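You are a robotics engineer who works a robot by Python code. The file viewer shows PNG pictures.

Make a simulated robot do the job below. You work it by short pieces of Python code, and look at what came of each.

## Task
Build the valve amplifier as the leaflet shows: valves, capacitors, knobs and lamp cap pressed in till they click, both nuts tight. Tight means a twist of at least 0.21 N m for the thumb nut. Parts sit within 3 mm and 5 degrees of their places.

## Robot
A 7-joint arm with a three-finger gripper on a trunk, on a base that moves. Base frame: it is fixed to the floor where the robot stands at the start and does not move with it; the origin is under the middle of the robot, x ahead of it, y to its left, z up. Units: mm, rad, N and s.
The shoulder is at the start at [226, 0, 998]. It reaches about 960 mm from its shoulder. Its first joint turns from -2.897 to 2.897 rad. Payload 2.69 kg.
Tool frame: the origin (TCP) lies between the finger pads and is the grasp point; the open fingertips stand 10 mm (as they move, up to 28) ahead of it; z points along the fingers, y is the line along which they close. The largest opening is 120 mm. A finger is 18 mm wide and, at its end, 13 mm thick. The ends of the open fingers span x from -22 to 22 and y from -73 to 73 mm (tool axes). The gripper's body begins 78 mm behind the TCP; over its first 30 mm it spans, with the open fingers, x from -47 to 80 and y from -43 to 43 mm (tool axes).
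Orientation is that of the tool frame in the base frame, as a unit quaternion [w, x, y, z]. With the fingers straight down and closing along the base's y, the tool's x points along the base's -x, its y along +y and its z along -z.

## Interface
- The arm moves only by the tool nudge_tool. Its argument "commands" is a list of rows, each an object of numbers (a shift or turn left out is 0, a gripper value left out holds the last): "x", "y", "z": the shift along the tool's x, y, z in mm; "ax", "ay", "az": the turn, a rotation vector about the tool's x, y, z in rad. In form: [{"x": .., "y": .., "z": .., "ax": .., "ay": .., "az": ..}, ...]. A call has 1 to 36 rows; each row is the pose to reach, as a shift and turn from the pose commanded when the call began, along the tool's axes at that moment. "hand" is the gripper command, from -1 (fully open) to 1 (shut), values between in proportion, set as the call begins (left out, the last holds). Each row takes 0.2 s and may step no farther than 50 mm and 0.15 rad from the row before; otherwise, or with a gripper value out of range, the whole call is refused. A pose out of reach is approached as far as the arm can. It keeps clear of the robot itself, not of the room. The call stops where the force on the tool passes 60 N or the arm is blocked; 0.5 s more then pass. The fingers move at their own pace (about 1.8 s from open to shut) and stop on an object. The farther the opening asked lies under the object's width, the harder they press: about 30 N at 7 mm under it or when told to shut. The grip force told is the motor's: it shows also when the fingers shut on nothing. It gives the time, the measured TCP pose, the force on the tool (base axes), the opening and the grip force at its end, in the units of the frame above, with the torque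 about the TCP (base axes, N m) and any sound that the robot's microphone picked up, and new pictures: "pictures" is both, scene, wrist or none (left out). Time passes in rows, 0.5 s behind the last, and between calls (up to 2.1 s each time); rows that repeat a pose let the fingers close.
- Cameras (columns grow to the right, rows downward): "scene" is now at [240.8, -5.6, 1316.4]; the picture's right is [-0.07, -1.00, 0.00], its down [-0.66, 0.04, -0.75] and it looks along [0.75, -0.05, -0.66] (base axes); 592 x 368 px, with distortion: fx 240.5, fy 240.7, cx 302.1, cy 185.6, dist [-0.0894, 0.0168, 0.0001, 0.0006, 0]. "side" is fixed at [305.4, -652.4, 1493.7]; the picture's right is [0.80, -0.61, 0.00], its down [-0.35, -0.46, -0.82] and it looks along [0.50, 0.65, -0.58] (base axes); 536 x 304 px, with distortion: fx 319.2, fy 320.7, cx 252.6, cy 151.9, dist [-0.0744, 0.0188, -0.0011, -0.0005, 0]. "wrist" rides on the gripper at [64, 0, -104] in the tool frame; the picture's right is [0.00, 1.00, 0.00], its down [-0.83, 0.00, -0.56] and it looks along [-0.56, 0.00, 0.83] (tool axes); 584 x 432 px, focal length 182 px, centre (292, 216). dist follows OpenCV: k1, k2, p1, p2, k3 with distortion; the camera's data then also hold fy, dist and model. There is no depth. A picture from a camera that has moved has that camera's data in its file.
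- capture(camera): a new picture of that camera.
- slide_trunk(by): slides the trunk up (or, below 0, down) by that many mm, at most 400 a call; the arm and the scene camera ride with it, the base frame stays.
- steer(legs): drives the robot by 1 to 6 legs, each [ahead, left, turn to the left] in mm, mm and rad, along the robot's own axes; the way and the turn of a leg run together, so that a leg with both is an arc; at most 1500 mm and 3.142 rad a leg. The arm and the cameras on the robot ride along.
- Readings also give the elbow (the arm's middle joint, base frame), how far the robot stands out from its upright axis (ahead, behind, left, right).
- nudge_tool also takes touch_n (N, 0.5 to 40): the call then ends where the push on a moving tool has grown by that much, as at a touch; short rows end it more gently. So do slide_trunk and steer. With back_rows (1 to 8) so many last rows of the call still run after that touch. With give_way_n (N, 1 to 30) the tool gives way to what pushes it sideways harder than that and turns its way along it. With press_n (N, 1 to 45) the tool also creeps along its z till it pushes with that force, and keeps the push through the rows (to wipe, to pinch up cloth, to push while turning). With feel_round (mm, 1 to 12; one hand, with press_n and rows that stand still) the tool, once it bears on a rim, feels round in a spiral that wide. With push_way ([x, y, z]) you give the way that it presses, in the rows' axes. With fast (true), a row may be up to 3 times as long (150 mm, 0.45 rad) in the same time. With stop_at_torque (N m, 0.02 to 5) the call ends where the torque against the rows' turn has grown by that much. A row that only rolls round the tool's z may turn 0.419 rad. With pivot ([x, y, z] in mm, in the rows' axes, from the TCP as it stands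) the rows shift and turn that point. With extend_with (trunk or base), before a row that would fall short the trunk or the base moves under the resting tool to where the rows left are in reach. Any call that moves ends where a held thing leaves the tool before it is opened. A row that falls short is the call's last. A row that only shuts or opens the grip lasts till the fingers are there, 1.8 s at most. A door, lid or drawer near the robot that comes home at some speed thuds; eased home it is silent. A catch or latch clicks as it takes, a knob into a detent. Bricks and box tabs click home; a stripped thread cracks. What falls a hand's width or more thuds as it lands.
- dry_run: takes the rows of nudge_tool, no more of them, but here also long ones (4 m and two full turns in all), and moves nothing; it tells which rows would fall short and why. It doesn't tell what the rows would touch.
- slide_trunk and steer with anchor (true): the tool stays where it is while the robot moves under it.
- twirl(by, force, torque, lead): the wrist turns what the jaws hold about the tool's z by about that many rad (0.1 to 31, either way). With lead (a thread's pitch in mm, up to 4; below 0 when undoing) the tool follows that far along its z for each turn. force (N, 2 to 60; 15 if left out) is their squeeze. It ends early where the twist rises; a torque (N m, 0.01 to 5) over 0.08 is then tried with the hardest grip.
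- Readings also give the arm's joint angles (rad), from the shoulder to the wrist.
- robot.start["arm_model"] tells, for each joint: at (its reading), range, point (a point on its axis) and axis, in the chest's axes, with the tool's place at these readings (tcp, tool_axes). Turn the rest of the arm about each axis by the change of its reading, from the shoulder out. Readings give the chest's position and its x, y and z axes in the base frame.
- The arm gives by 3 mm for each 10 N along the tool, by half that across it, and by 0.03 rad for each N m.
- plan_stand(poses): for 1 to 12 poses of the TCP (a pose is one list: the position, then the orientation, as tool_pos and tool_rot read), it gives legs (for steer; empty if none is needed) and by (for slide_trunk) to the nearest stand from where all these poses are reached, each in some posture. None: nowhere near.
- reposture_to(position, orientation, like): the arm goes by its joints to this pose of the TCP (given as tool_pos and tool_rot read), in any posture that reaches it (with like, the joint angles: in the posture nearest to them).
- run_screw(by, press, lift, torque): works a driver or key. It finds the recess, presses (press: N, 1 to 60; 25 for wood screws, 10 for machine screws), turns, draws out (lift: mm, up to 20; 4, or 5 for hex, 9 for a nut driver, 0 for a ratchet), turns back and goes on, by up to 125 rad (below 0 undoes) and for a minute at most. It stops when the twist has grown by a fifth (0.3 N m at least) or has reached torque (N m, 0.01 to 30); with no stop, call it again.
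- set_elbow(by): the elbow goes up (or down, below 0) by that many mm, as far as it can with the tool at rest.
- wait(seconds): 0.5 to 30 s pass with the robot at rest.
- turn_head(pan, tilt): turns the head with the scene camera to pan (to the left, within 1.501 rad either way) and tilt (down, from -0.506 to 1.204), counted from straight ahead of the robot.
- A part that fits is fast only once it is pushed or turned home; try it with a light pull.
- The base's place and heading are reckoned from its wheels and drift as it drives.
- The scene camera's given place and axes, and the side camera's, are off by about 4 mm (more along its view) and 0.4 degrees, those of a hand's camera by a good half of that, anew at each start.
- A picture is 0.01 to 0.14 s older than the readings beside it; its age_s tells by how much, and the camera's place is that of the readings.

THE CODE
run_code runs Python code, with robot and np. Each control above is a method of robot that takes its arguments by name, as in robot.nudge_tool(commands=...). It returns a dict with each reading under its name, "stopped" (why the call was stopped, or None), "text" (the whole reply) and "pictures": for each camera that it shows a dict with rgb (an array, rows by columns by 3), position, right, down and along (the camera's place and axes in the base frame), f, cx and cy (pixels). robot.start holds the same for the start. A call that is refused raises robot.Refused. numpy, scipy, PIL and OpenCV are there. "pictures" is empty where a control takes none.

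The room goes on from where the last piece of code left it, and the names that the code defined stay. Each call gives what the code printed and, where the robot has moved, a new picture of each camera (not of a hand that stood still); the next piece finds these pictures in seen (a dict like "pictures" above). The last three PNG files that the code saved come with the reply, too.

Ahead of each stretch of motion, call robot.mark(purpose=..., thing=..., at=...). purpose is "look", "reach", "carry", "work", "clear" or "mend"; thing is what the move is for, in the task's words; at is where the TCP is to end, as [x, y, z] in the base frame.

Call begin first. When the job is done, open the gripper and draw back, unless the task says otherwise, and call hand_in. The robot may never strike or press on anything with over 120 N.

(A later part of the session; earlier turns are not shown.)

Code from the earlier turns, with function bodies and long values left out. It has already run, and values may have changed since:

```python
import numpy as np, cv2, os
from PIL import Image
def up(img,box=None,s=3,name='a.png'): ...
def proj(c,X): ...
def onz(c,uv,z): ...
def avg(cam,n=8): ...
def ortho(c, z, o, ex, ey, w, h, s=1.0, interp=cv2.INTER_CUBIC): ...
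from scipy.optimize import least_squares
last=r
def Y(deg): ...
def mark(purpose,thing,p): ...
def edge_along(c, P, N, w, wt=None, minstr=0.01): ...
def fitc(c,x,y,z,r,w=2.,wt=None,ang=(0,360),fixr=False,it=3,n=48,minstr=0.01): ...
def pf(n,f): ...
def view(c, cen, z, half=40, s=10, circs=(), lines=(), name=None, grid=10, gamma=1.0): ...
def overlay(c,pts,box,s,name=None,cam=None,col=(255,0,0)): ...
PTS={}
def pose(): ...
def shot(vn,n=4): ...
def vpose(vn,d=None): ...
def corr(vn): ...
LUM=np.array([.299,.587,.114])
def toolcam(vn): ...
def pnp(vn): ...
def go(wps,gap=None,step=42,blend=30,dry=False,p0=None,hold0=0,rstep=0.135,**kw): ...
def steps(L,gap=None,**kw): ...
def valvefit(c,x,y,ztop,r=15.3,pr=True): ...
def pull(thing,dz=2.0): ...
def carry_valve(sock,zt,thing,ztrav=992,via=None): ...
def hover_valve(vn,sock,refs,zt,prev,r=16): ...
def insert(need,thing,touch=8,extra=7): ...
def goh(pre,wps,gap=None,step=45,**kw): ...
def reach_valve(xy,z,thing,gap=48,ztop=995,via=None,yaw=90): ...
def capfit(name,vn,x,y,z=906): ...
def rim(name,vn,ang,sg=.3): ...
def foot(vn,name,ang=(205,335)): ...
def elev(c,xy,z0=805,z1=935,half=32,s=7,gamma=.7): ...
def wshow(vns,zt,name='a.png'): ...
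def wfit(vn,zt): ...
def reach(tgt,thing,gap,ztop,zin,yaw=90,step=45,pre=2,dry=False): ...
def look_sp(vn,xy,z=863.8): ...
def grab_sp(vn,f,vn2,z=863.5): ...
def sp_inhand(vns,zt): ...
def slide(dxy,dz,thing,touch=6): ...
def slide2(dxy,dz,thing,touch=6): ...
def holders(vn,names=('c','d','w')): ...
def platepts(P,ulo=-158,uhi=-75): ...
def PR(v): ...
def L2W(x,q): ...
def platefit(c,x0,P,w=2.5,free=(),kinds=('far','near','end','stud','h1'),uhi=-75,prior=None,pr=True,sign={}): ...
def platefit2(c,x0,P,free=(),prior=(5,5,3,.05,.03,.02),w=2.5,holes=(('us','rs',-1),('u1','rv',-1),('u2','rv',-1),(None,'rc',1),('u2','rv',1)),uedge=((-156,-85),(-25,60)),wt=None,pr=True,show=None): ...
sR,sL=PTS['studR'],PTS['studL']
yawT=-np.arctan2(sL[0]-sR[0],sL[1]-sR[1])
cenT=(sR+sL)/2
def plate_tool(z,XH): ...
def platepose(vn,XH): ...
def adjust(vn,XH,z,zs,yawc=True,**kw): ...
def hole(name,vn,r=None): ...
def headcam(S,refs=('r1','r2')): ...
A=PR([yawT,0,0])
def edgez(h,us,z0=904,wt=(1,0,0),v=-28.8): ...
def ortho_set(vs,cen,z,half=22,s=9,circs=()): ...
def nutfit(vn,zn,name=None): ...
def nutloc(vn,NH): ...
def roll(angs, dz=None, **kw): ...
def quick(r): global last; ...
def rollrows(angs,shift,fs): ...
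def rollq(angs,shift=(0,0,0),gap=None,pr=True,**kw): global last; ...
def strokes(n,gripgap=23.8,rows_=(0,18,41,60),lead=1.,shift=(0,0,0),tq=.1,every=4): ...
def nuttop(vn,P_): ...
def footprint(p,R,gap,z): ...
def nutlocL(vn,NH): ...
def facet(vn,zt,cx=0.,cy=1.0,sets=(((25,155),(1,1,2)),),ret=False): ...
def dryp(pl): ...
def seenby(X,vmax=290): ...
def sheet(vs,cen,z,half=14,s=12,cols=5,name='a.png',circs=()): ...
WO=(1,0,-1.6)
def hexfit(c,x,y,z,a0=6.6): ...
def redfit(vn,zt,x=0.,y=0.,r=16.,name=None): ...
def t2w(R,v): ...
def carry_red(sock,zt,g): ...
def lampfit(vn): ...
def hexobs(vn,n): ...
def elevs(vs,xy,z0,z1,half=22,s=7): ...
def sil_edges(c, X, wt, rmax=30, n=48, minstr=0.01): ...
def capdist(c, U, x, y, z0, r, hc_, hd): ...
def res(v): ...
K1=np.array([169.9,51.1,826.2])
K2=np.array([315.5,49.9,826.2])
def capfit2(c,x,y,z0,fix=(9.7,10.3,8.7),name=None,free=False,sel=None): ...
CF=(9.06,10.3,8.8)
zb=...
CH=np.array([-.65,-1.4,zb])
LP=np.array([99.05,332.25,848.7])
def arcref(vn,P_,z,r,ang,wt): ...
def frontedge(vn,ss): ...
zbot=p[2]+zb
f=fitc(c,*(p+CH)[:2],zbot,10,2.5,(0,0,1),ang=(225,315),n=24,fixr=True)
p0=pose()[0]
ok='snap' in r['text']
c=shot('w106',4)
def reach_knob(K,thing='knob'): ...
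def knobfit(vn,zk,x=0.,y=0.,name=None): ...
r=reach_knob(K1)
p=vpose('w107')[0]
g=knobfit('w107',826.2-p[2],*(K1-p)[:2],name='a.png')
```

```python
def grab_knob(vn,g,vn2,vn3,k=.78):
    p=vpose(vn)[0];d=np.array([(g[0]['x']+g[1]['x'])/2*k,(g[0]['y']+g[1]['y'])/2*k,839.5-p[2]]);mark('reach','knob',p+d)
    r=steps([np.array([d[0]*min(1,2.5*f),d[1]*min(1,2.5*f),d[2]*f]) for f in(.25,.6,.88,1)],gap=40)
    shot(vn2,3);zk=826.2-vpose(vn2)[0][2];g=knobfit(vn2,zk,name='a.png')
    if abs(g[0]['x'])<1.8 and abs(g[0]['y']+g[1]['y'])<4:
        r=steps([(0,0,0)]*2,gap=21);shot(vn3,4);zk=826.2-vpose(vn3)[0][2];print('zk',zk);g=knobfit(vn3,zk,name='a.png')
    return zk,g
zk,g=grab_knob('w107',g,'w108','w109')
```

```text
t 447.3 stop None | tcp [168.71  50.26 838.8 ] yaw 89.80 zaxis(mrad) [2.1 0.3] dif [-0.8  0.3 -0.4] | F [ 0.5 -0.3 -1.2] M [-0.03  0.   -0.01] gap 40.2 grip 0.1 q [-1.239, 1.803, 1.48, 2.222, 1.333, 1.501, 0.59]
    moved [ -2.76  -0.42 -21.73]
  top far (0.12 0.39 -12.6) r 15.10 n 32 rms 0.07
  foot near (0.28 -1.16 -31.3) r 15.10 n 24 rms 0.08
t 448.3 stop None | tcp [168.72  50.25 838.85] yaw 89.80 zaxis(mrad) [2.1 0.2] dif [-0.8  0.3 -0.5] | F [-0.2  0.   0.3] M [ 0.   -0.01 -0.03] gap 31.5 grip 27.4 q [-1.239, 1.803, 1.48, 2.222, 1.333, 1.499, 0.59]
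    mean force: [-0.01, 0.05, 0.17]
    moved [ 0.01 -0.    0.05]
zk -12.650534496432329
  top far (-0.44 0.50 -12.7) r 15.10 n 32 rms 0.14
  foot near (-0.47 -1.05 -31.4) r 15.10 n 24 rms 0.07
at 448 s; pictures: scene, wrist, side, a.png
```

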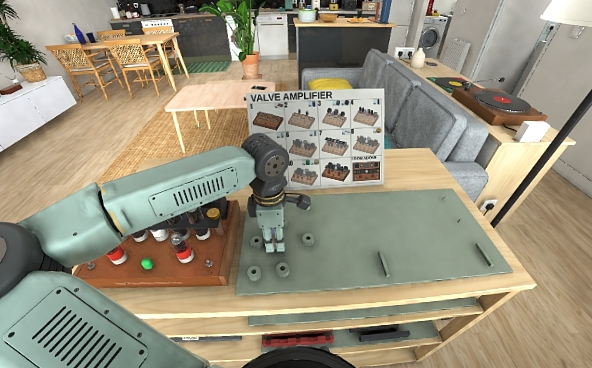

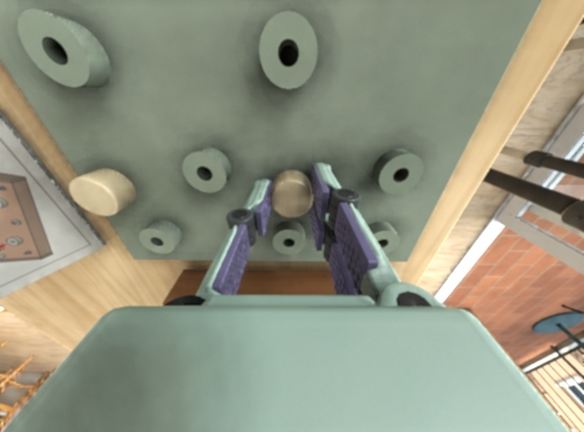

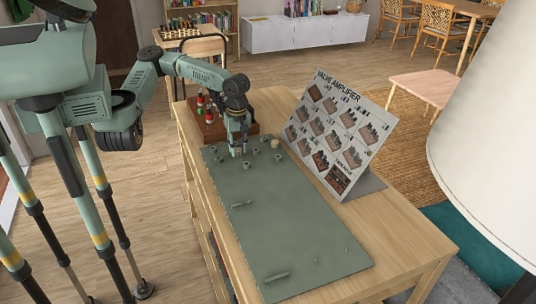

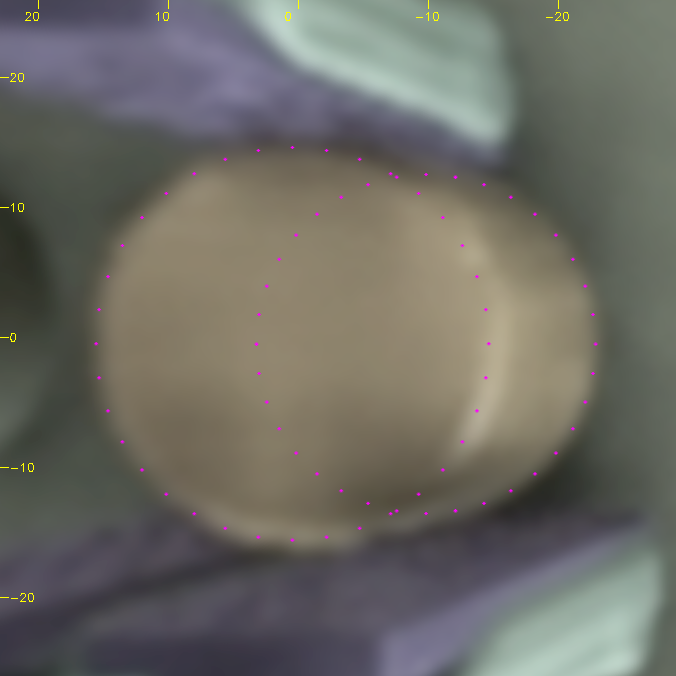

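```python
def carry_knob(hexn,KH,h=36):
    H=PTS[hexn];tg=np.array([H[0],H[1],848.5+h])-KH;p0=pose()[0]
    if hexn=='hexL': mid=[([108,165,980],Y(90)),([100,445,988],Y(90)),([tg[0],tg[1],965],Y(90),32)]
    else: mid=[([115,165,950],Y(90)),([tg[0],tg[1]-1,938],Y(90),28)]
    wp=[(p0+[0,0,35],Y(90),22),(p0+[-15,15,80],Y(90))]+mid+[(tg,Y(90),20)]
    mark('carry','knob',tg);return go(wp,step=46)
KH=np.array([-.45,-.25,zk-18.7])
r=carry_knob('hexL',KH)
c=shot('w110',4);up(c['rgb'],(130,0,450,330),3,'b.png');g=knobfit('w110',zk)
H=PTS['hexL'];view(c,H[:2],847.5,30,13,[(*H,7.3),(*H[:2],859,3)],name='c.png',gamma=.7,grid=5);
```

```text
t 452.1 stop None | tcp [ 99.44 470.7  915.36] yaw 90.23 zaxis(mrad) [3.8 1.4] dif [ 1.3  1.2 -0.9] | F [-0.2  0.3 -0.6] M [-0.02 -0.03 -0.02] gap 31.5 grip 27.3 q [-1.768, 1.784, 1.415, 1.527, 1.363, 1.73, 1.775]
    rows 17 miss [-1.61  0.55 -0.49]
  top far (0.02 3.42 -12.7) r 15.10 n 13 rms 0.40
  foot near (1.69 5.89 -31.4) r 15.10 n 14 rms 0.34
at 452 s; pictures: scene, wrist, side, b.png, c.png
```

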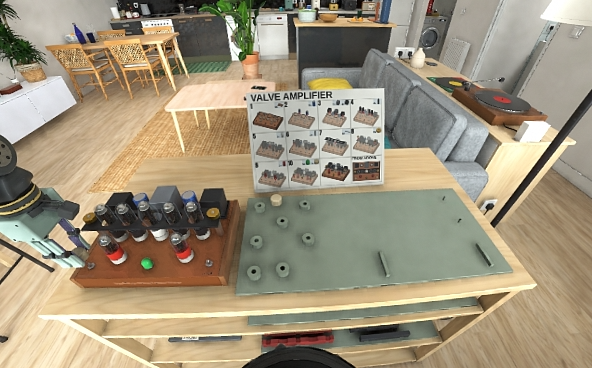

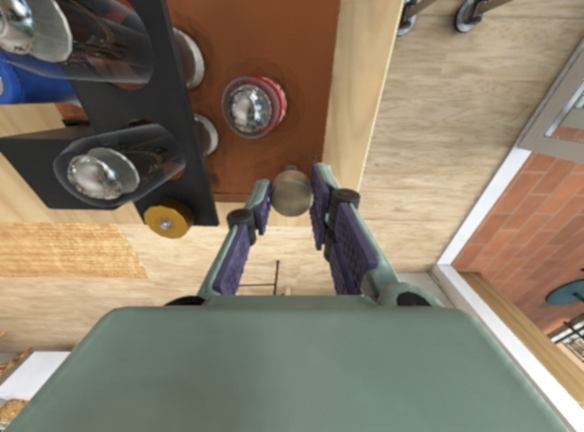

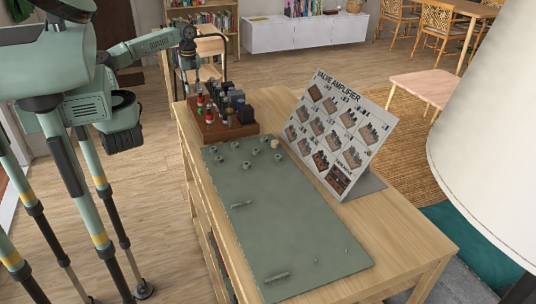

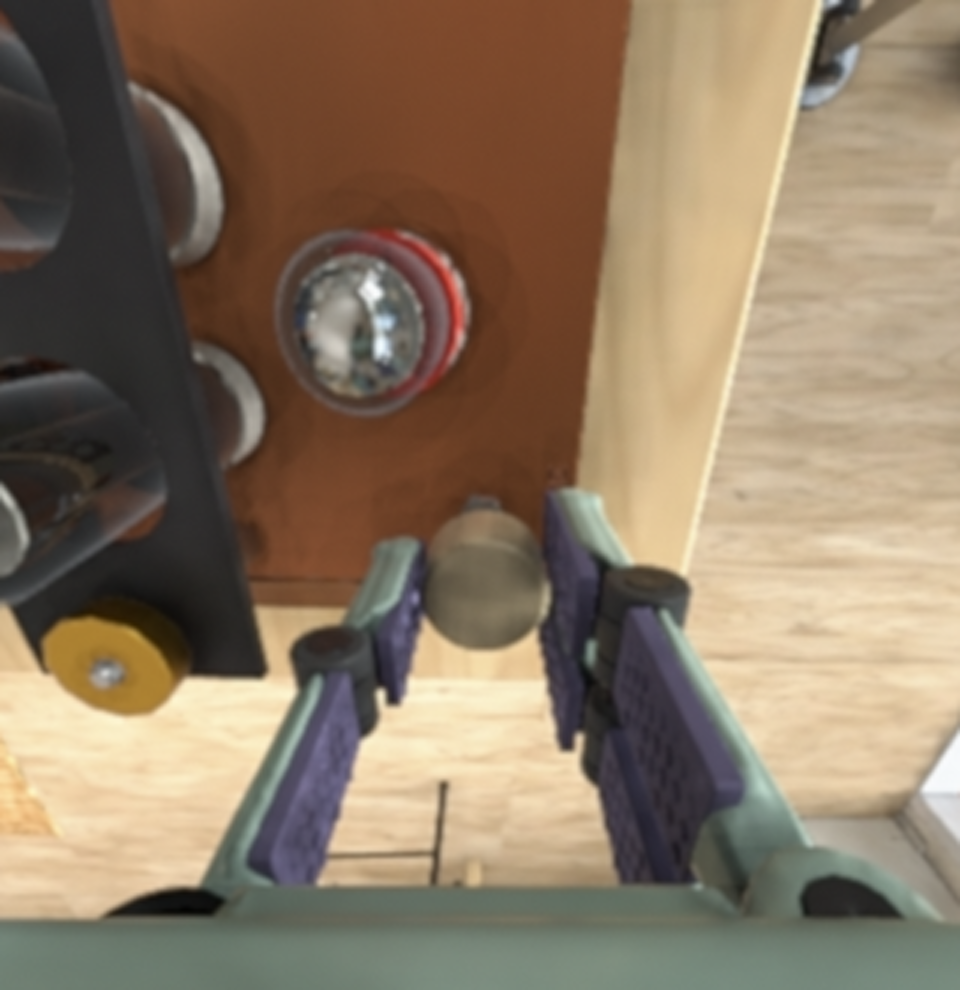

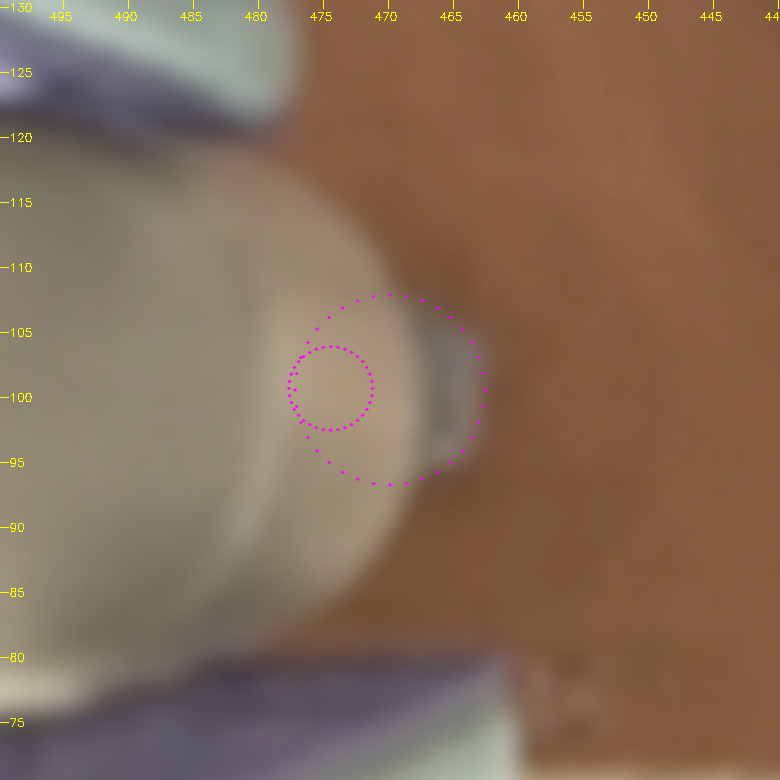

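```python
def halfhex(vn,n):
    c=corr(vn);x,y,z=PTS[n];E=[];NN=[]
    for t,ws in((270,(-2.6,-1.3,0,1.3,2.6)),(210,(1.5,2.2,2.9)),(330,(-1.5,-2.2,-2.9))):
        t=np.radians(t)+yawT;nn=np.array([np.cos(t),np.sin(t),0]);u=np.array([-nn[1],nn[0],0])
        for w_ in ws:
            e=edge_along(c,[np.array([x,y,z])+7.4*nn+w_*u],[nn],2.5,WO,minstr=.002)
            if len(e):E.append(e[0]);NN.append(nn[:2])
    Q=onz(c,np.array(E),z)[:,:2];NN=np.array(NN);s=least_squares(lambda v:((Q-v[:2])*NN).sum(1)-v[2],[x,y,7.4],loss='soft_l1',f_scale=.15)
    s2=least_squares(lambda v:((Q-v[:2])*NN).sum(1)-7.45,[x,y],loss='soft_l1',f_scale=.15)
    print(vn,'halfhex rel',(s2.x-[x,y]).round(2),'free',(s.x-[x,y,0]).round(2),len(Q));return s2.x-[x,y]
for v in('w83','w84','w53'): halfhex(v,'hexL')
e=halfhex('w110','hexL')
f=fitc(corr('w110'),*sL,2.8,2.5,(0,0,-1),n=20);pf('studL',f)
f=fitc(toolcam('w110'),KH[0],KH[1],KH[2],15.9,2,(0,-.3,-1),ang=(215,325),fixr=True,n=24);pf('foot',f)
f=fitc(toolcam('w110'),KH[0],KH[1],zk,15.9,2,LUM,ang=(40,140),fixr=True,n=24);pf('top',f)
foot('w110','s2',(120,230));foot('w110','s1',(140,240))
p,R=vpose('w110');ft=p+t2w(R,KH);print(ft,H-ft)
```

```text
w83 halfhex rel [ 0.04 -0.3 ] free [ 0.01 -0.84  6.99] 11
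w84 halfhex rel [-0.16 -0.24] free [-0.19 -0.61  7.14] 11
w53 halfhex rel [-0.05 -0.17] free [-0.05 -0.85  6.96] 11
w110 halfhex rel [-0.23  0.65] free [-0.23  0.13  7.06] 11
studL (184.08 479.47 925.0) r 2.13 n 16 rms 0.10
foot (-0.13 -0.35 -31.4) r 15.90 n 24 rms 0.11
top (0.08 -1.07 -12.7) r 15.90 n 24 rms 0.13
foot s2w110 (182.72 386.18 846.0) r 17.25 n 48 rms 0.10
     rel -0.7962936698910141 0.9708992055409453
foot s1w110 (183.33 436.77 846.0) r 17.25 n 48 rms 0.10
     rel -0.7619598532441216 0.6334362551241952
[ 99.11 470.49 884.01] [  1.49  -0.59 -36.51]
at 452 s; pictures: none, as the robot has not moved
```

```python
def press_knob(dx,dy,dz,touch=10):
    p0=pose()[0];mark('work','knob',p0+[dx,dy,dz]);zs=[2,6,11,16,21]+list(np.arange(24,-dz+7,2.5))
    r=steps([(dx,dy,-z) for z in zs],touch_n=touch);return 'snap' in r['text']
ok=press_knob(.7,.25,-35.3);print(ok)
if ok: print('pull',pull('knob',2.0))
shot('w111',4);p,R=vpose('w111');print(p+t2w(R,KH));foot('w111','s2',(120,230));foot('w111','s1',(140,240))
```

```text
t 455.5 stop stopped in row 13: the force on the tool changed by as much as was asked; the commanded pose now lies on the row's line, as far along as the tool got | tcp [100.38 470.23 881.14] yaw 90.18 zaxis(mrad) [2.5 1.6] dif [-0.8  0.8  1.3] | F [0.2 0.1 2.6] M [-0.    0.04  0.01] gap 31.5 grip 27.7 q [-1.775, 1.738, 1.457, 1.559, 1.403, 1.682, 1.763]
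    heard: snap
    stopped in row 13: the force on the tool changed by as much as was asked; the commanded pose now lies on the row's line, as far along as the tool got
    moved [  0.94  -0.47 -34.22]
True
t 456.1 stop None | tcp [100.35 470.24 881.11] yaw 90.18 zaxis(mrad) [2.3 1.2] dif [-0.8  0.8  1.4] | F [-0.2 -0.7 -5. ] M [-0.01 -0.    0.01] gap 31.5 grip 27.7 q [-1.775, 1.738, 1.456, 1.559, 1.403, 1.684, 1.763]
    mean force: [-0.15, -0.3, -4.48]
    moved [-0.03  0.   -0.03]
pull -4.48
[ 99.97 470.02 849.76]
foot s2w111 (182.78 385.58 846.0) r 17.25 n 48 rms 0.09
     rel -0.7374556813693971 0.3736608763251752
foot s1w111 (183.57 436.54 846.0) r 17.25 n 47 rms 0.22
     rel -0.5200791380274836 0.4072358166354775
at 456 s; pictures: scene, wrist, side
```

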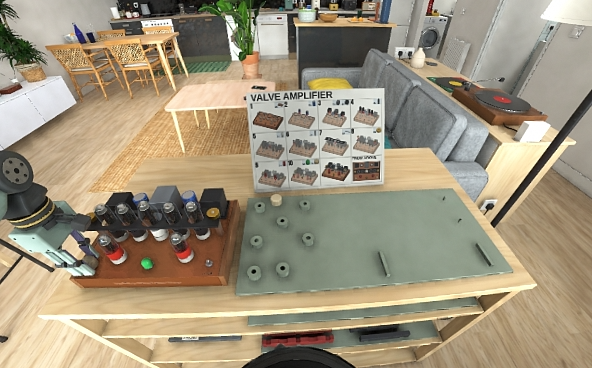

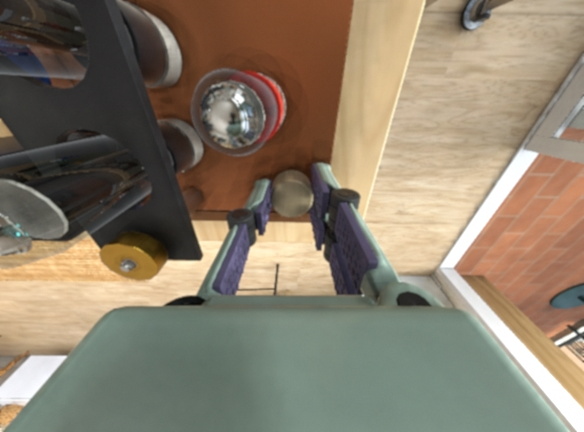

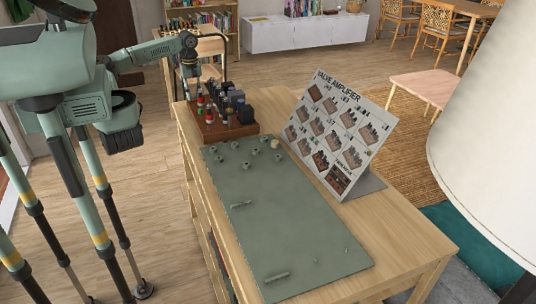

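```python
r=reach_knob(K2)
shot('w112',3);p=vpose('w112')[0];g=knobfit('w112',826.2-p[2],*(K2-p)[:2],name='a.png')
```

```text
t 460.7 stop None | tcp [314.53  48.71 858.45] yaw 90.12 zaxis(mrad) [-0.6  1.4] dif [-1.4  0.2  0.5] | F [-0.2 -0.2  0.5] M [ 0.02  0.04 -0.03] gap 44.0 grip 0.2 q [-0.932, 1.827, 1.573, 1.693, 1.316, 1.538, 0.81]
    rows 21 miss [-0.97 -1.19 -1.55]
  top far (-0.35 1.69 -32.3) r 15.10 n 31 rms 0.14
  foot near (-0.37 0.22 -51.0) r 15.10 n 24 rms 0.05
at 461 s; pictures: scene, wrist, side, a.png
```

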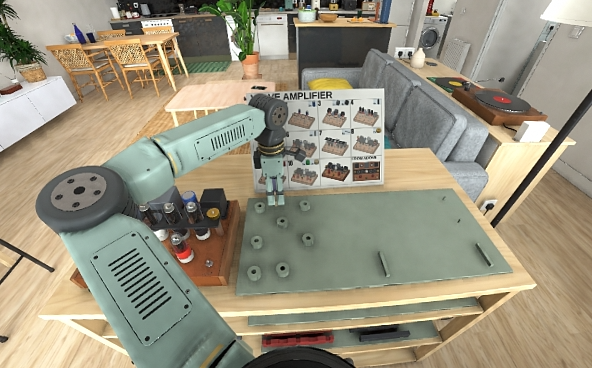

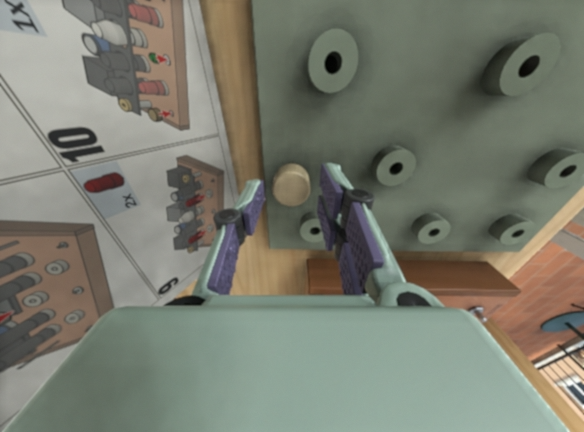

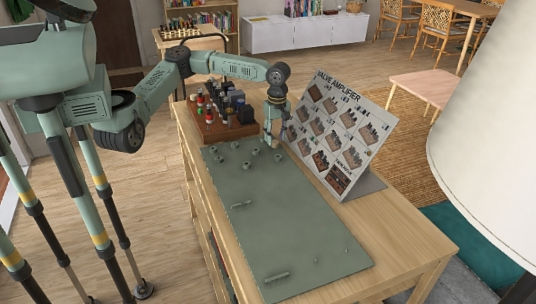

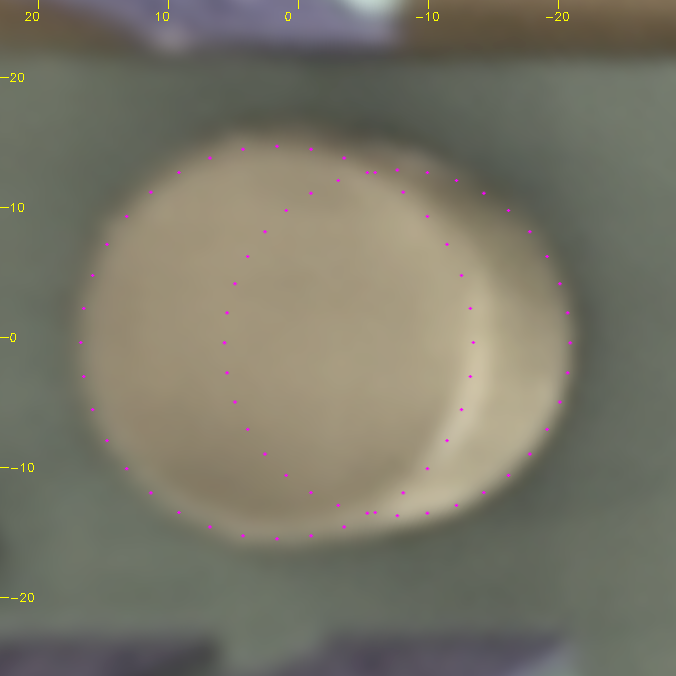

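```python
zk,g=grab_knob('w112',g,'w113','w114',k=.5)
assert 30.5<last['finger_gap']<32.5
KH=np.array([(g[0]['x']+g[1]['x'])/2+.1,(g[0]['y']+g[1]['y'])/2,zk-18.7]);print(KH)
H=PTS['hexR'];tg=np.array([H[0],H[1],848.5+36])-KH;p0=pose()[0]
wp=[(p0+[0,0,35],Y(90),22),(p0+[-25,8,75],Y(90)),([135,125,945],Y(90)),([tg[0],tg[1]-4,940],Y(90),30),(tg,Y(90),18)]
mark('carry','knob',tg);r=go(wp,step=46)
c=shot('w115',4);view(c,H[:2],847.5,30,13,[(*H,7.3),(*H[:2],859,3)],name='c.png',gamma=.7,grid=5)
for v in('w74','w77','w69','w44'): halfhex(v,'hexR')
e=halfhex('w115','hexR')
pf('foot',fitc(toolcam('w115'),KH[0],KH[1],KH[2],15.9,2,(0,-.3,-1),ang=(215,325),fixr=True,n=24))
holders('w115',('d','w'));p,R=pnp('w115');ft=p+t2w(R,KH);print(ft,H-ft);e=halfhex('w115','hexR')
```

```text
t 461.8 stop None | tcp [316.07  49.8  839.04] yaw 90.19 zaxis(mrad) [-0.2  0.4] dif [-1.1 -0.7 -0.5] | F [-0.7  0.1 -0.1] M [-0.03 -0.02  0.01] gap 40.0 grip 0.1 q [-0.935, 1.803, 1.599, 1.703, 1.344, 1.513, 0.808]
    moved [  1.54   1.09 -19.42]
  top far (-0.45 -0.95 -12.8) r 15.10 n 32 rms 0.10
  foot near (-0.34 -2.41 -31.5) r 15.10 n 24 rms 0.08
t 463.0 stop None | tcp [316.07  49.8  838.89] yaw 90.19 zaxis(mrad) [-0.2  0.4] dif [-1.1 -0.7 -0.6] | F [-0.5  0.3  0.1] M [-0.02 -0.04 -0.02] gap 31.2 grip 27.2 q [-0.935, 1.803, 1.599, 1.703, 1.344, 1.513, 0.808]
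    mean force: [0.11, -0.01, 0.1]
    moved [ 0.    0.   -0.15]
zk -12.689274157740783
  top far (-0.72 -0.98 -12.7) r 15.10 n 31 rms 0.11
  foot near (-0.55 -2.41 -31.4) r 15.10 n 24 rms 0.06
[ -0.54  -1.7  -31.39]
t 465.8 stop None | tcp [ 97.78 198.29 914.58] yaw 90.18 zaxis(mrad) [-0.2  1. ] dif [-1.4 -1.  -0.2] | F [ 0.3 -0.5 -1.1] M [ 0.03  0.01 -0.02] gap 31.2 grip 27.0 q [-1.707, 1.787, 1.241, 2.22, 1.197, 1.691, 0.995]
    rows 12 miss [-0.25  2.09 -1.31]
w74 halfhex rel [0.1 0.1] free [ 0.1  -0.22  7.2 ] 11
w77 halfhex rel [ 0.16 -0.06] free [ 0.15 -0.64  6.97] 11
w69 halfhex rel [-0.01 -0.01] free [-0.01 -0.05  7.41] 11
w44 halfhex rel [0.13 0.08] free [ 0.14 -0.31  7.13] 11
w115 halfhex rel [-0.29  0.3 ] free [-0.31 -0.07  7.19] 11
foot (-0.28 -1.70 -31.4) r 15.90 n 24 rms 0.13
Traceback (most recent call last):
  File "code157", line 11, in <module>
    holders('w115',('d','w'));p,R=pnp('w115');ft=p+t2w(R,KH);print(ft,H-ft);e=halfhex('w115','hexR')
                                  ~~~^^^^^^^^
  File "code25", line 18, in pnp
    s=least_squares(f,np.zeros(6),x_scale='jac');DV[vn]=s.x;p,R=vpose(vn)
  File "code25", line 17, in <lambda>
    f=lambda d:np.r_[((proj(mountcam(MNT,*vpose(vn,d)),X)-U)/SG).ravel(),d[:3]/.8,d[3:]/.002]
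                       ~~~~^^^^^^^^^^^^^^^^^^^^^^^^^^^^^^
  File "code2", line 9, in proj
    Y=(X-c['position'])@Rc(c).T
       ~^~~~~~~~~~~~~~
ValueError: operands could not be broadcast together with shapes (1,0) (3,)
at 466 s; pictures: scene, wrist, side, a.png, c.png
```

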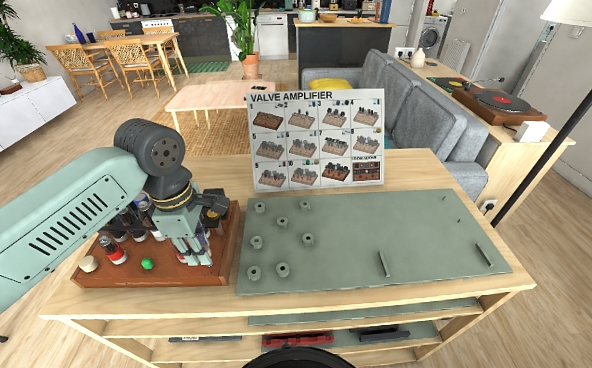

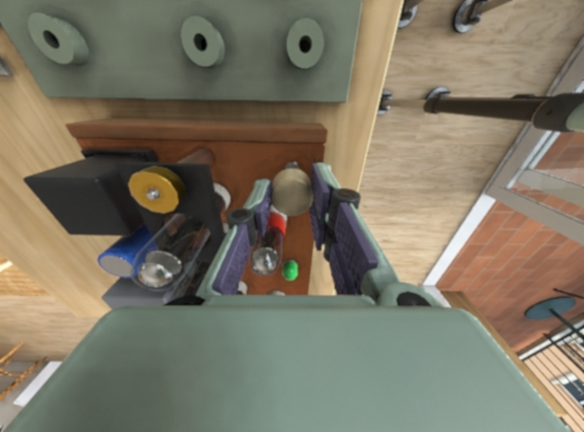

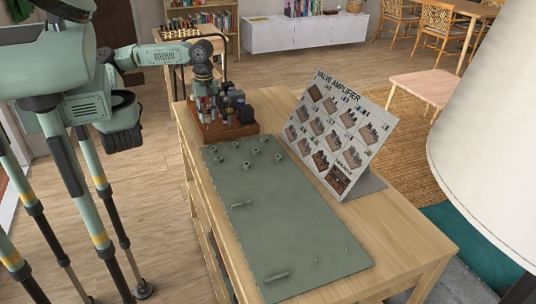

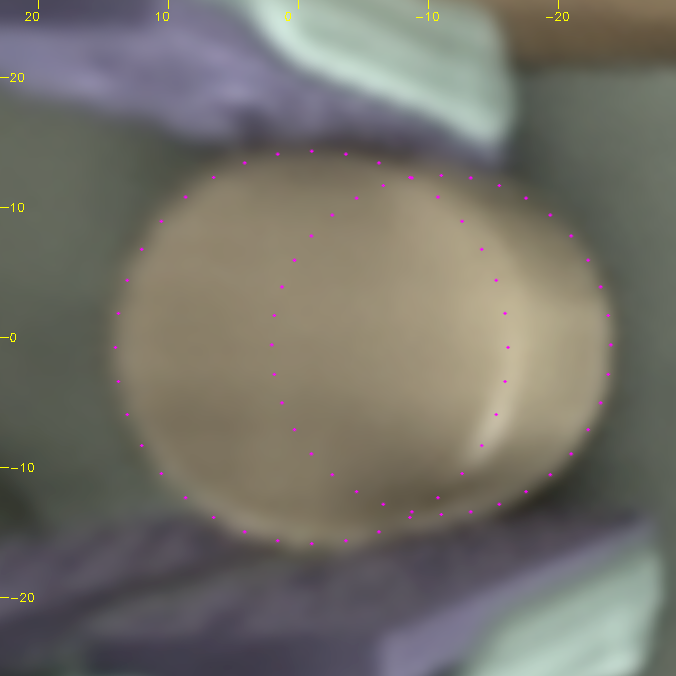

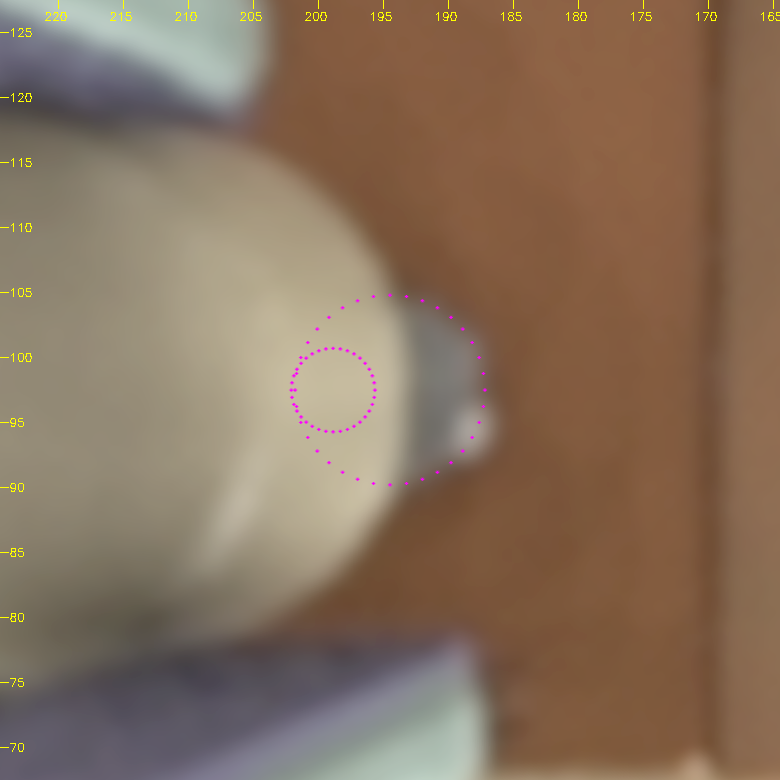

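```python
ok=press_knob(-.2,-1.25,-34.3);print(ok)
if ok: print('pull',pull('knob',2.0))
shot('w116',4);p,R=vpose('w116');print(p+t2w(R,KH))
```

```text
t 468.4 stop None | tcp [ 97.49 196.34 880.79] yaw 90.19 zaxis(mrad) [0.8 0.6] dif [-0.8  0.6  0.4] | F [ 0.2 -0.2  8.6] M [-0.02  0.    0.02] gap 31.2 grip 26.8 q [-1.707, 1.747, 1.319, 2.262, 1.274, 1.646, 0.977]
    heard: snap
    moved [ -0.29  -1.95 -33.79]
True
t 469.1 stop None | tcp [ 97.51 196.34 880.78] yaw 90.19 zaxis(mrad) [0.6 0.5] dif [-0.8  0.6  0.4] | F [-0.3 -0.9  5.7] M [ 0.01  0.01 -0.01] gap 31.2 grip 26.5 q [-1.707, 1.747, 1.318, 2.26, 1.274, 1.648, 0.977]
    mean force: [-0.79, -0.29, 5.41]
    moved [ 0.02  0.   -0.01]
pull 5.41
[ 97.   194.66 849.39]
at 469 s; pictures: scene, wrist, side
```

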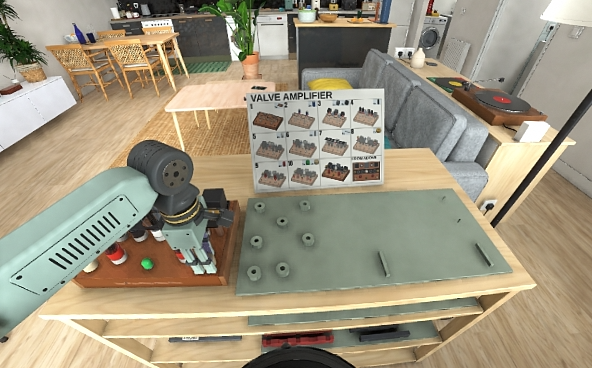

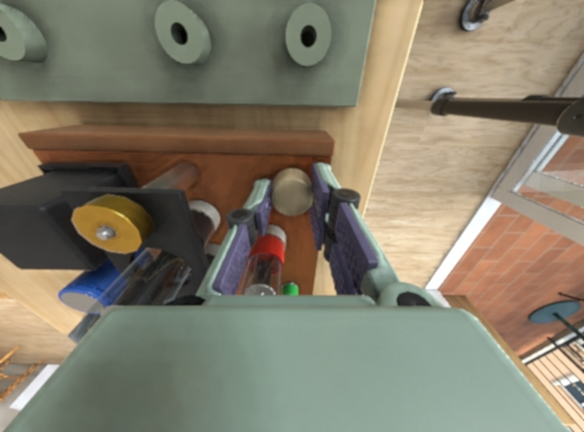

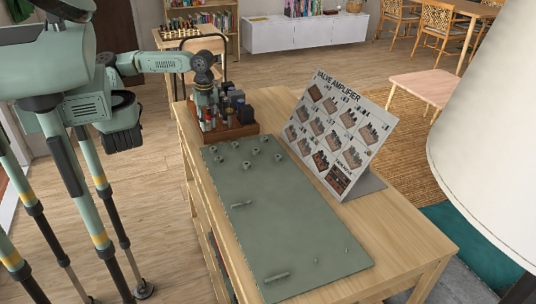

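```python
print('pull',pull('knob',4.2))
```

```text
t 469.8 stop None | tcp [ 97.57 196.32 880.78] yaw 90.18 zaxis(mrad) [ 0.9 -0.2] dif [-0.9  0.6  0.4] | F [-0.   0.5 -5.5] M [ 0.01 -0.08  0.02] gap 31.2 grip 27.5 q [-1.707, 1.749, 1.316, 2.262, 1.272, 1.648, 0.977]
    mean force: [-0.01, 0.21, -5.02]
    moved [ 0.06 -0.02 -0.  ]
pull -5.02
at 470 s; pictures: scene, wrist, side
```

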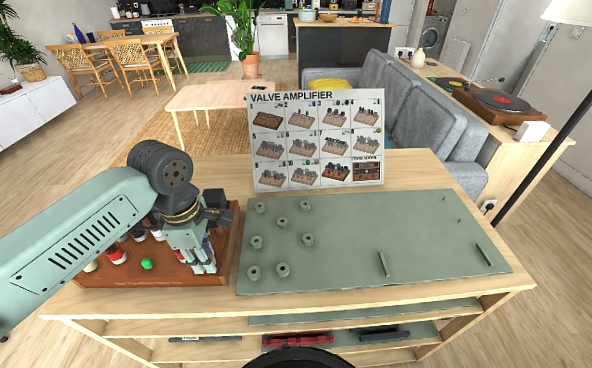

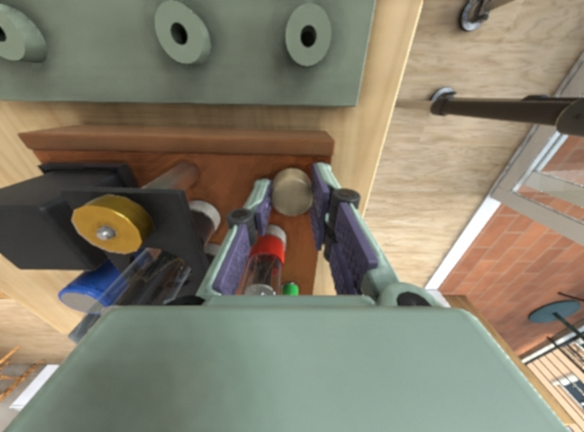

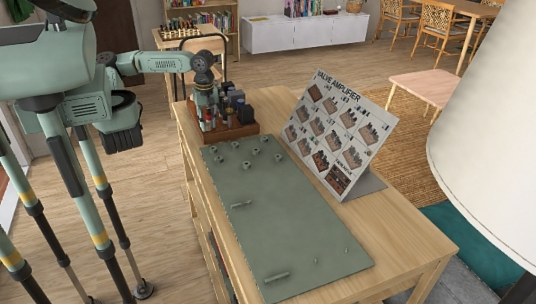

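```python
p0=pose()[0];tg=np.array([85,190,1065.]);mark('clear','knob',tg)
r=goh([(0,0,0)]*2,[([p0[0],p0[1]-1,915],Y(90),24),([p0[0]-4,p0[1]-3,985],Y(90),38)],gap=50)
r=go([(tg,Y(90),40)],gap=120)
c=shot('w117',4);up(c['rgb'],(130,60,450,330),4,'a.png')
S=avg('scene',12);up(S['rgb'],(55,165,265,300),6,'b.png')
up(S['rgb'],(316,152,386,188),18,'c.png')
```

```text
t 471.6 stop None | tcp [ 93.   193.23 984.26] yaw 89.93 zaxis(mrad) [3.2 0.4] dif [-0.3 -0.5  0.1] | F [0.1 1.  0.6] M [-0.01 -0.02  0.  ] gap 50.5 grip 0.1 q [-1.696, 1.864, 1.094, 2.133, 1.059, 1.787, 1.005]
    rows 7 miss [-0.57 -0.08 -0.74]
t 472.8 stop None | tcp [  85.3   189.22 1065.74] yaw 89.99 zaxis(mrad) [-1.7 -0.3] dif [0.3 0.  0.7] | F [-0.5  0.4 -0.1] M [-0.03 -0.02  0.01] gap 119.8 grip 0.2 q [-1.679, 1.957, 0.949, 1.99, 0.929, 1.918, 1.018]
    rows 4 miss [ 0.3  -0.78  0.74]
at 473 s; pictures: scene, wrist, side, a.png, b.png, c.png
```

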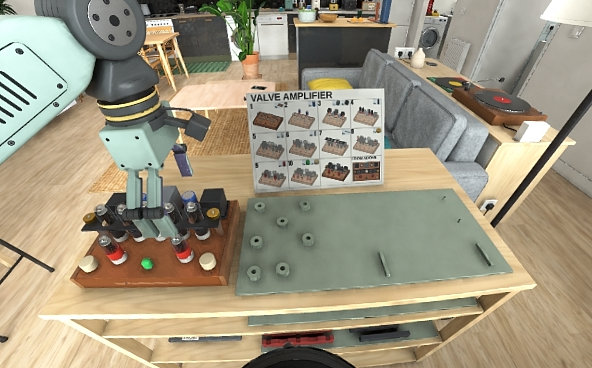

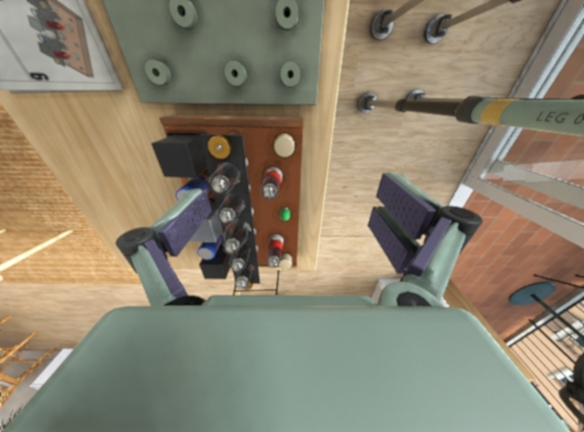

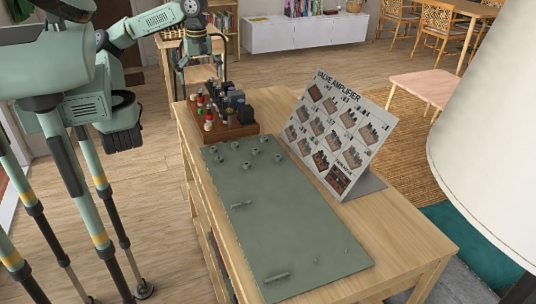

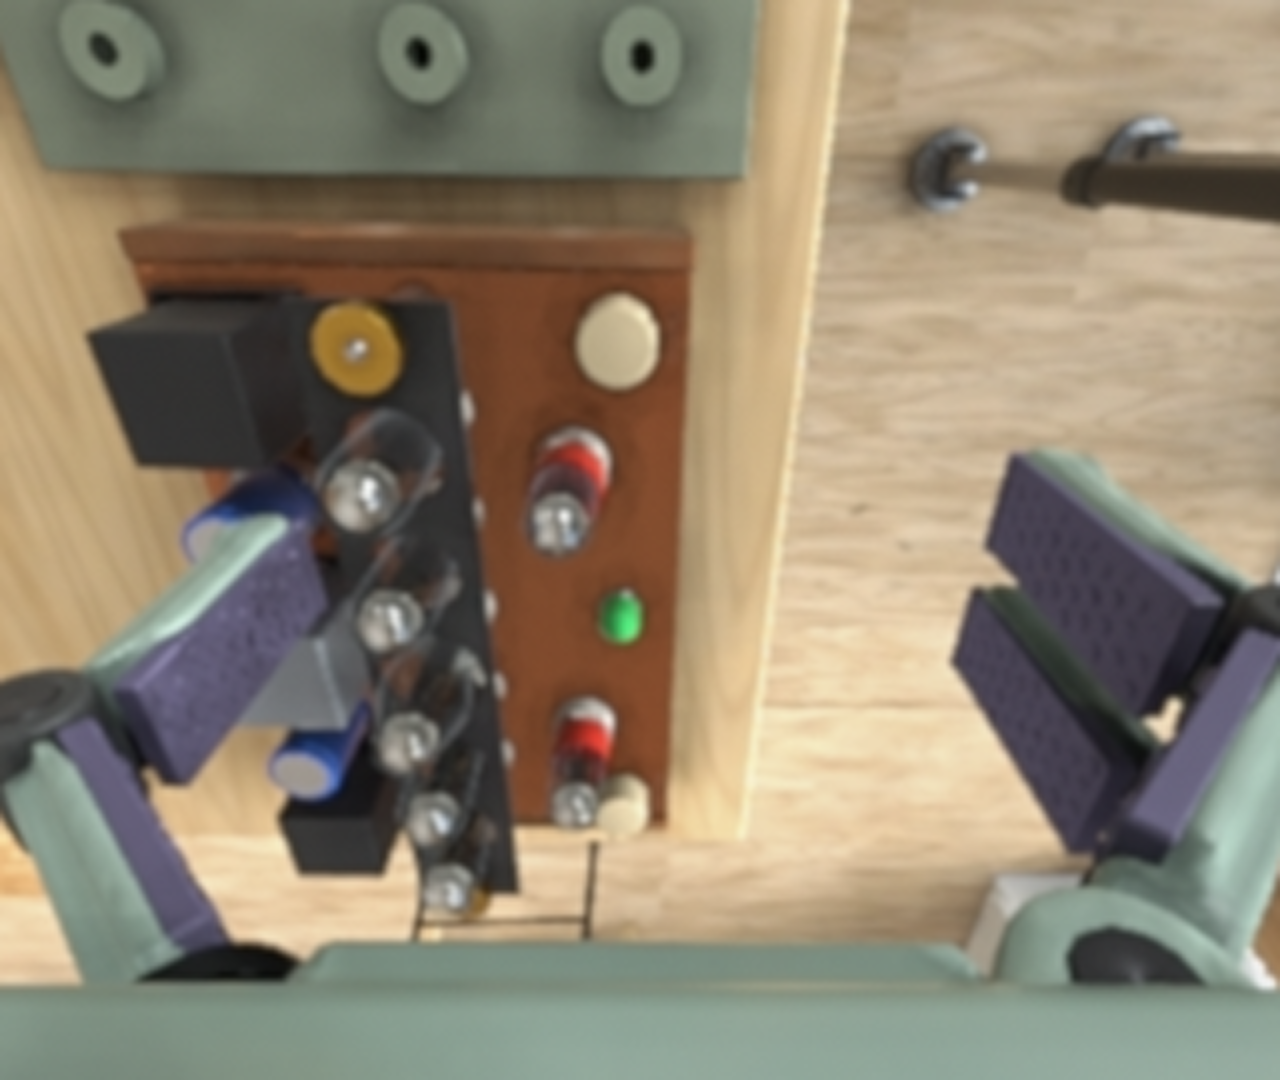

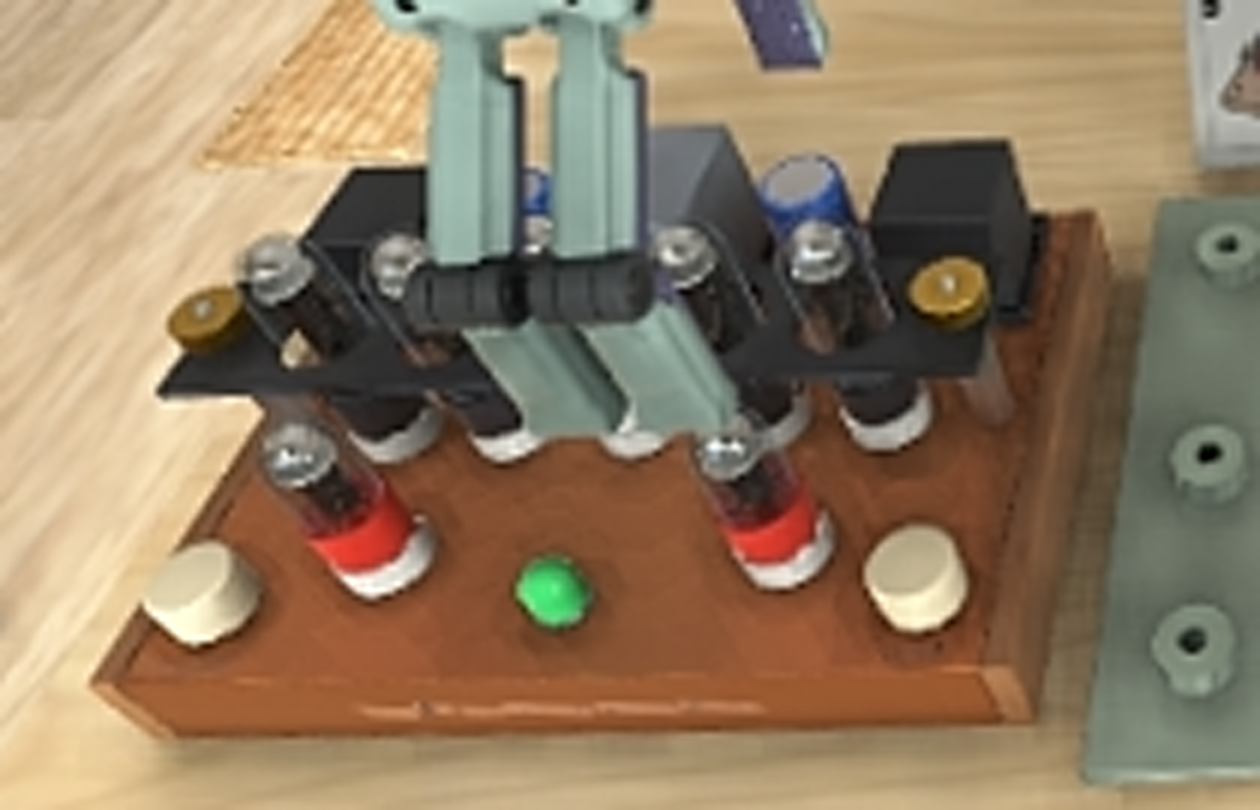

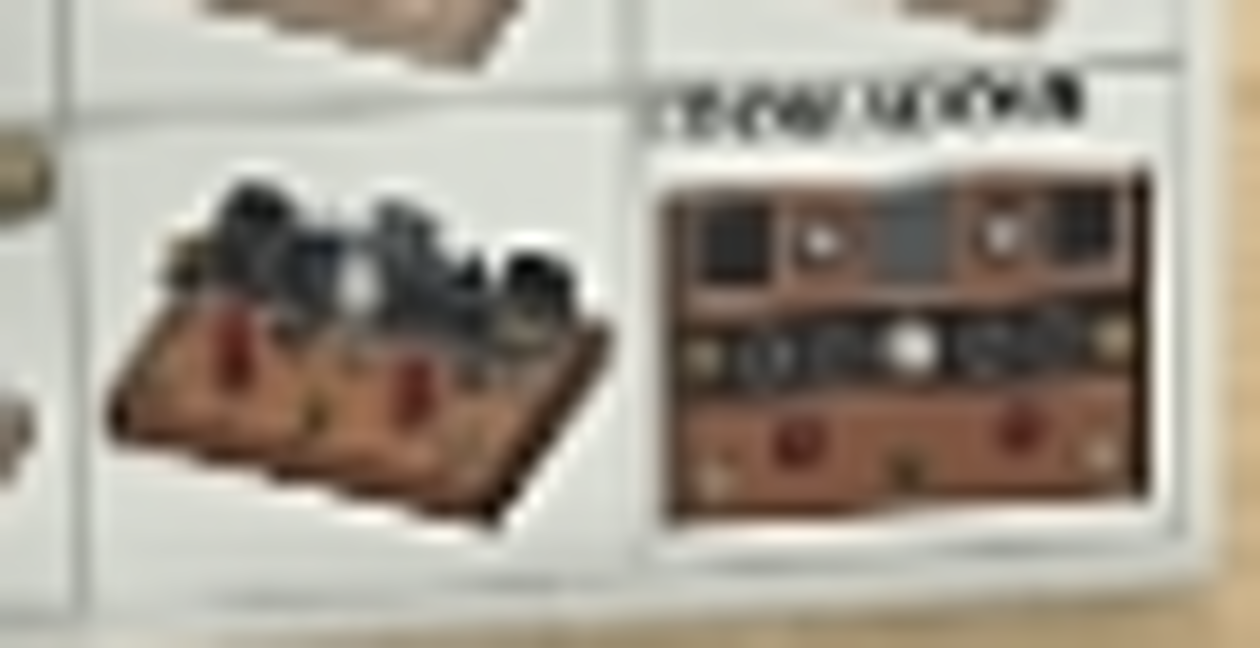

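```python
ims=[]
for v,P_ in(('w111',sL),('w116',sR),('w100',sR),('w96',sL)):
    c=corr(v);uv=proj(c,[P_[0],P_[1],912])[0].astype(int);box=(max(uv[0]-50,0),max(uv[1]-45,0));box=box+(box[0]+100,box[1]+90)
    a=np.linspace(0,6.28,25);pts=[[P_[0]+13.8*np.cos(t),P_[1]+13.8*np.sin(t),z] for t in a for z in(907.5,920.3)]
    im=overlay(c,np.array(pts),box,5);ims.append((255*(im/255.)**.7).astype(np.uint8))
Image.fromarray(np.vstack([np.hstack(ims[:2]),np.hstack(ims[2:])])).save('a.png')
```

```text
at 473 s; pictures: a.png
```

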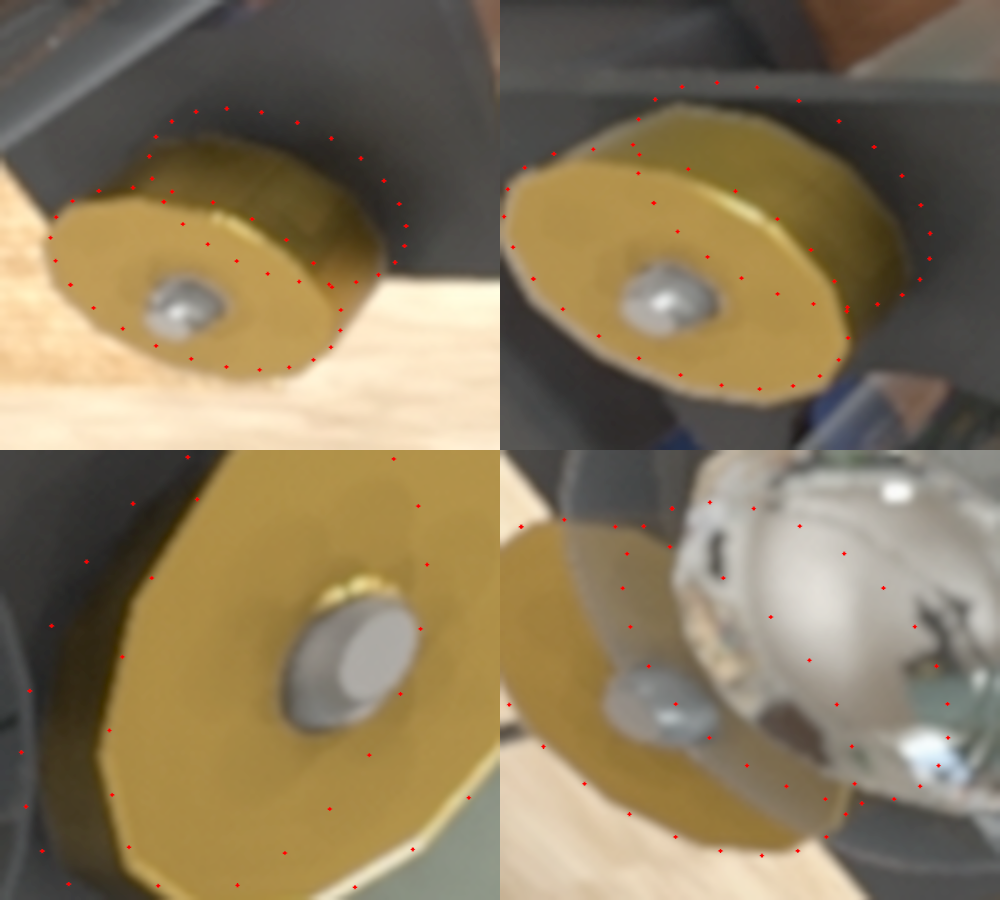

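```python
def face(v,u0,u1,name):
    c=corr(v);o=cenT+u1*A[:,0]-28.9*A[:,1];im=ortho(c,914,o[:2],-A[:,0],(0,0,-1),u1-u0,22,16,cv2.INTER_LANCZOS4);im=(255*(im/255.)**.55).astype(np.uint8).copy()
    for z in range(894,914,2):
        y=int((914-z)*16);cv2.line(im,(0,y),(10,y),(255,255,0));cv2.putText(im,str(z),(12,y+4),0,.4,(255,255,0))
    cv2.putText(im,v,(60,20),0,.6,(0,255,255),2);return im
Image.fromarray(np.vstack([np.hstack([face('w116',-166,-126,''),face('w115',-166,-126,'')]),np.hstack([face('w111',126,166,''),face('w110',126,166,'')])])).save('a.png')
```

```text
at 473 s; pictures: a.png
```

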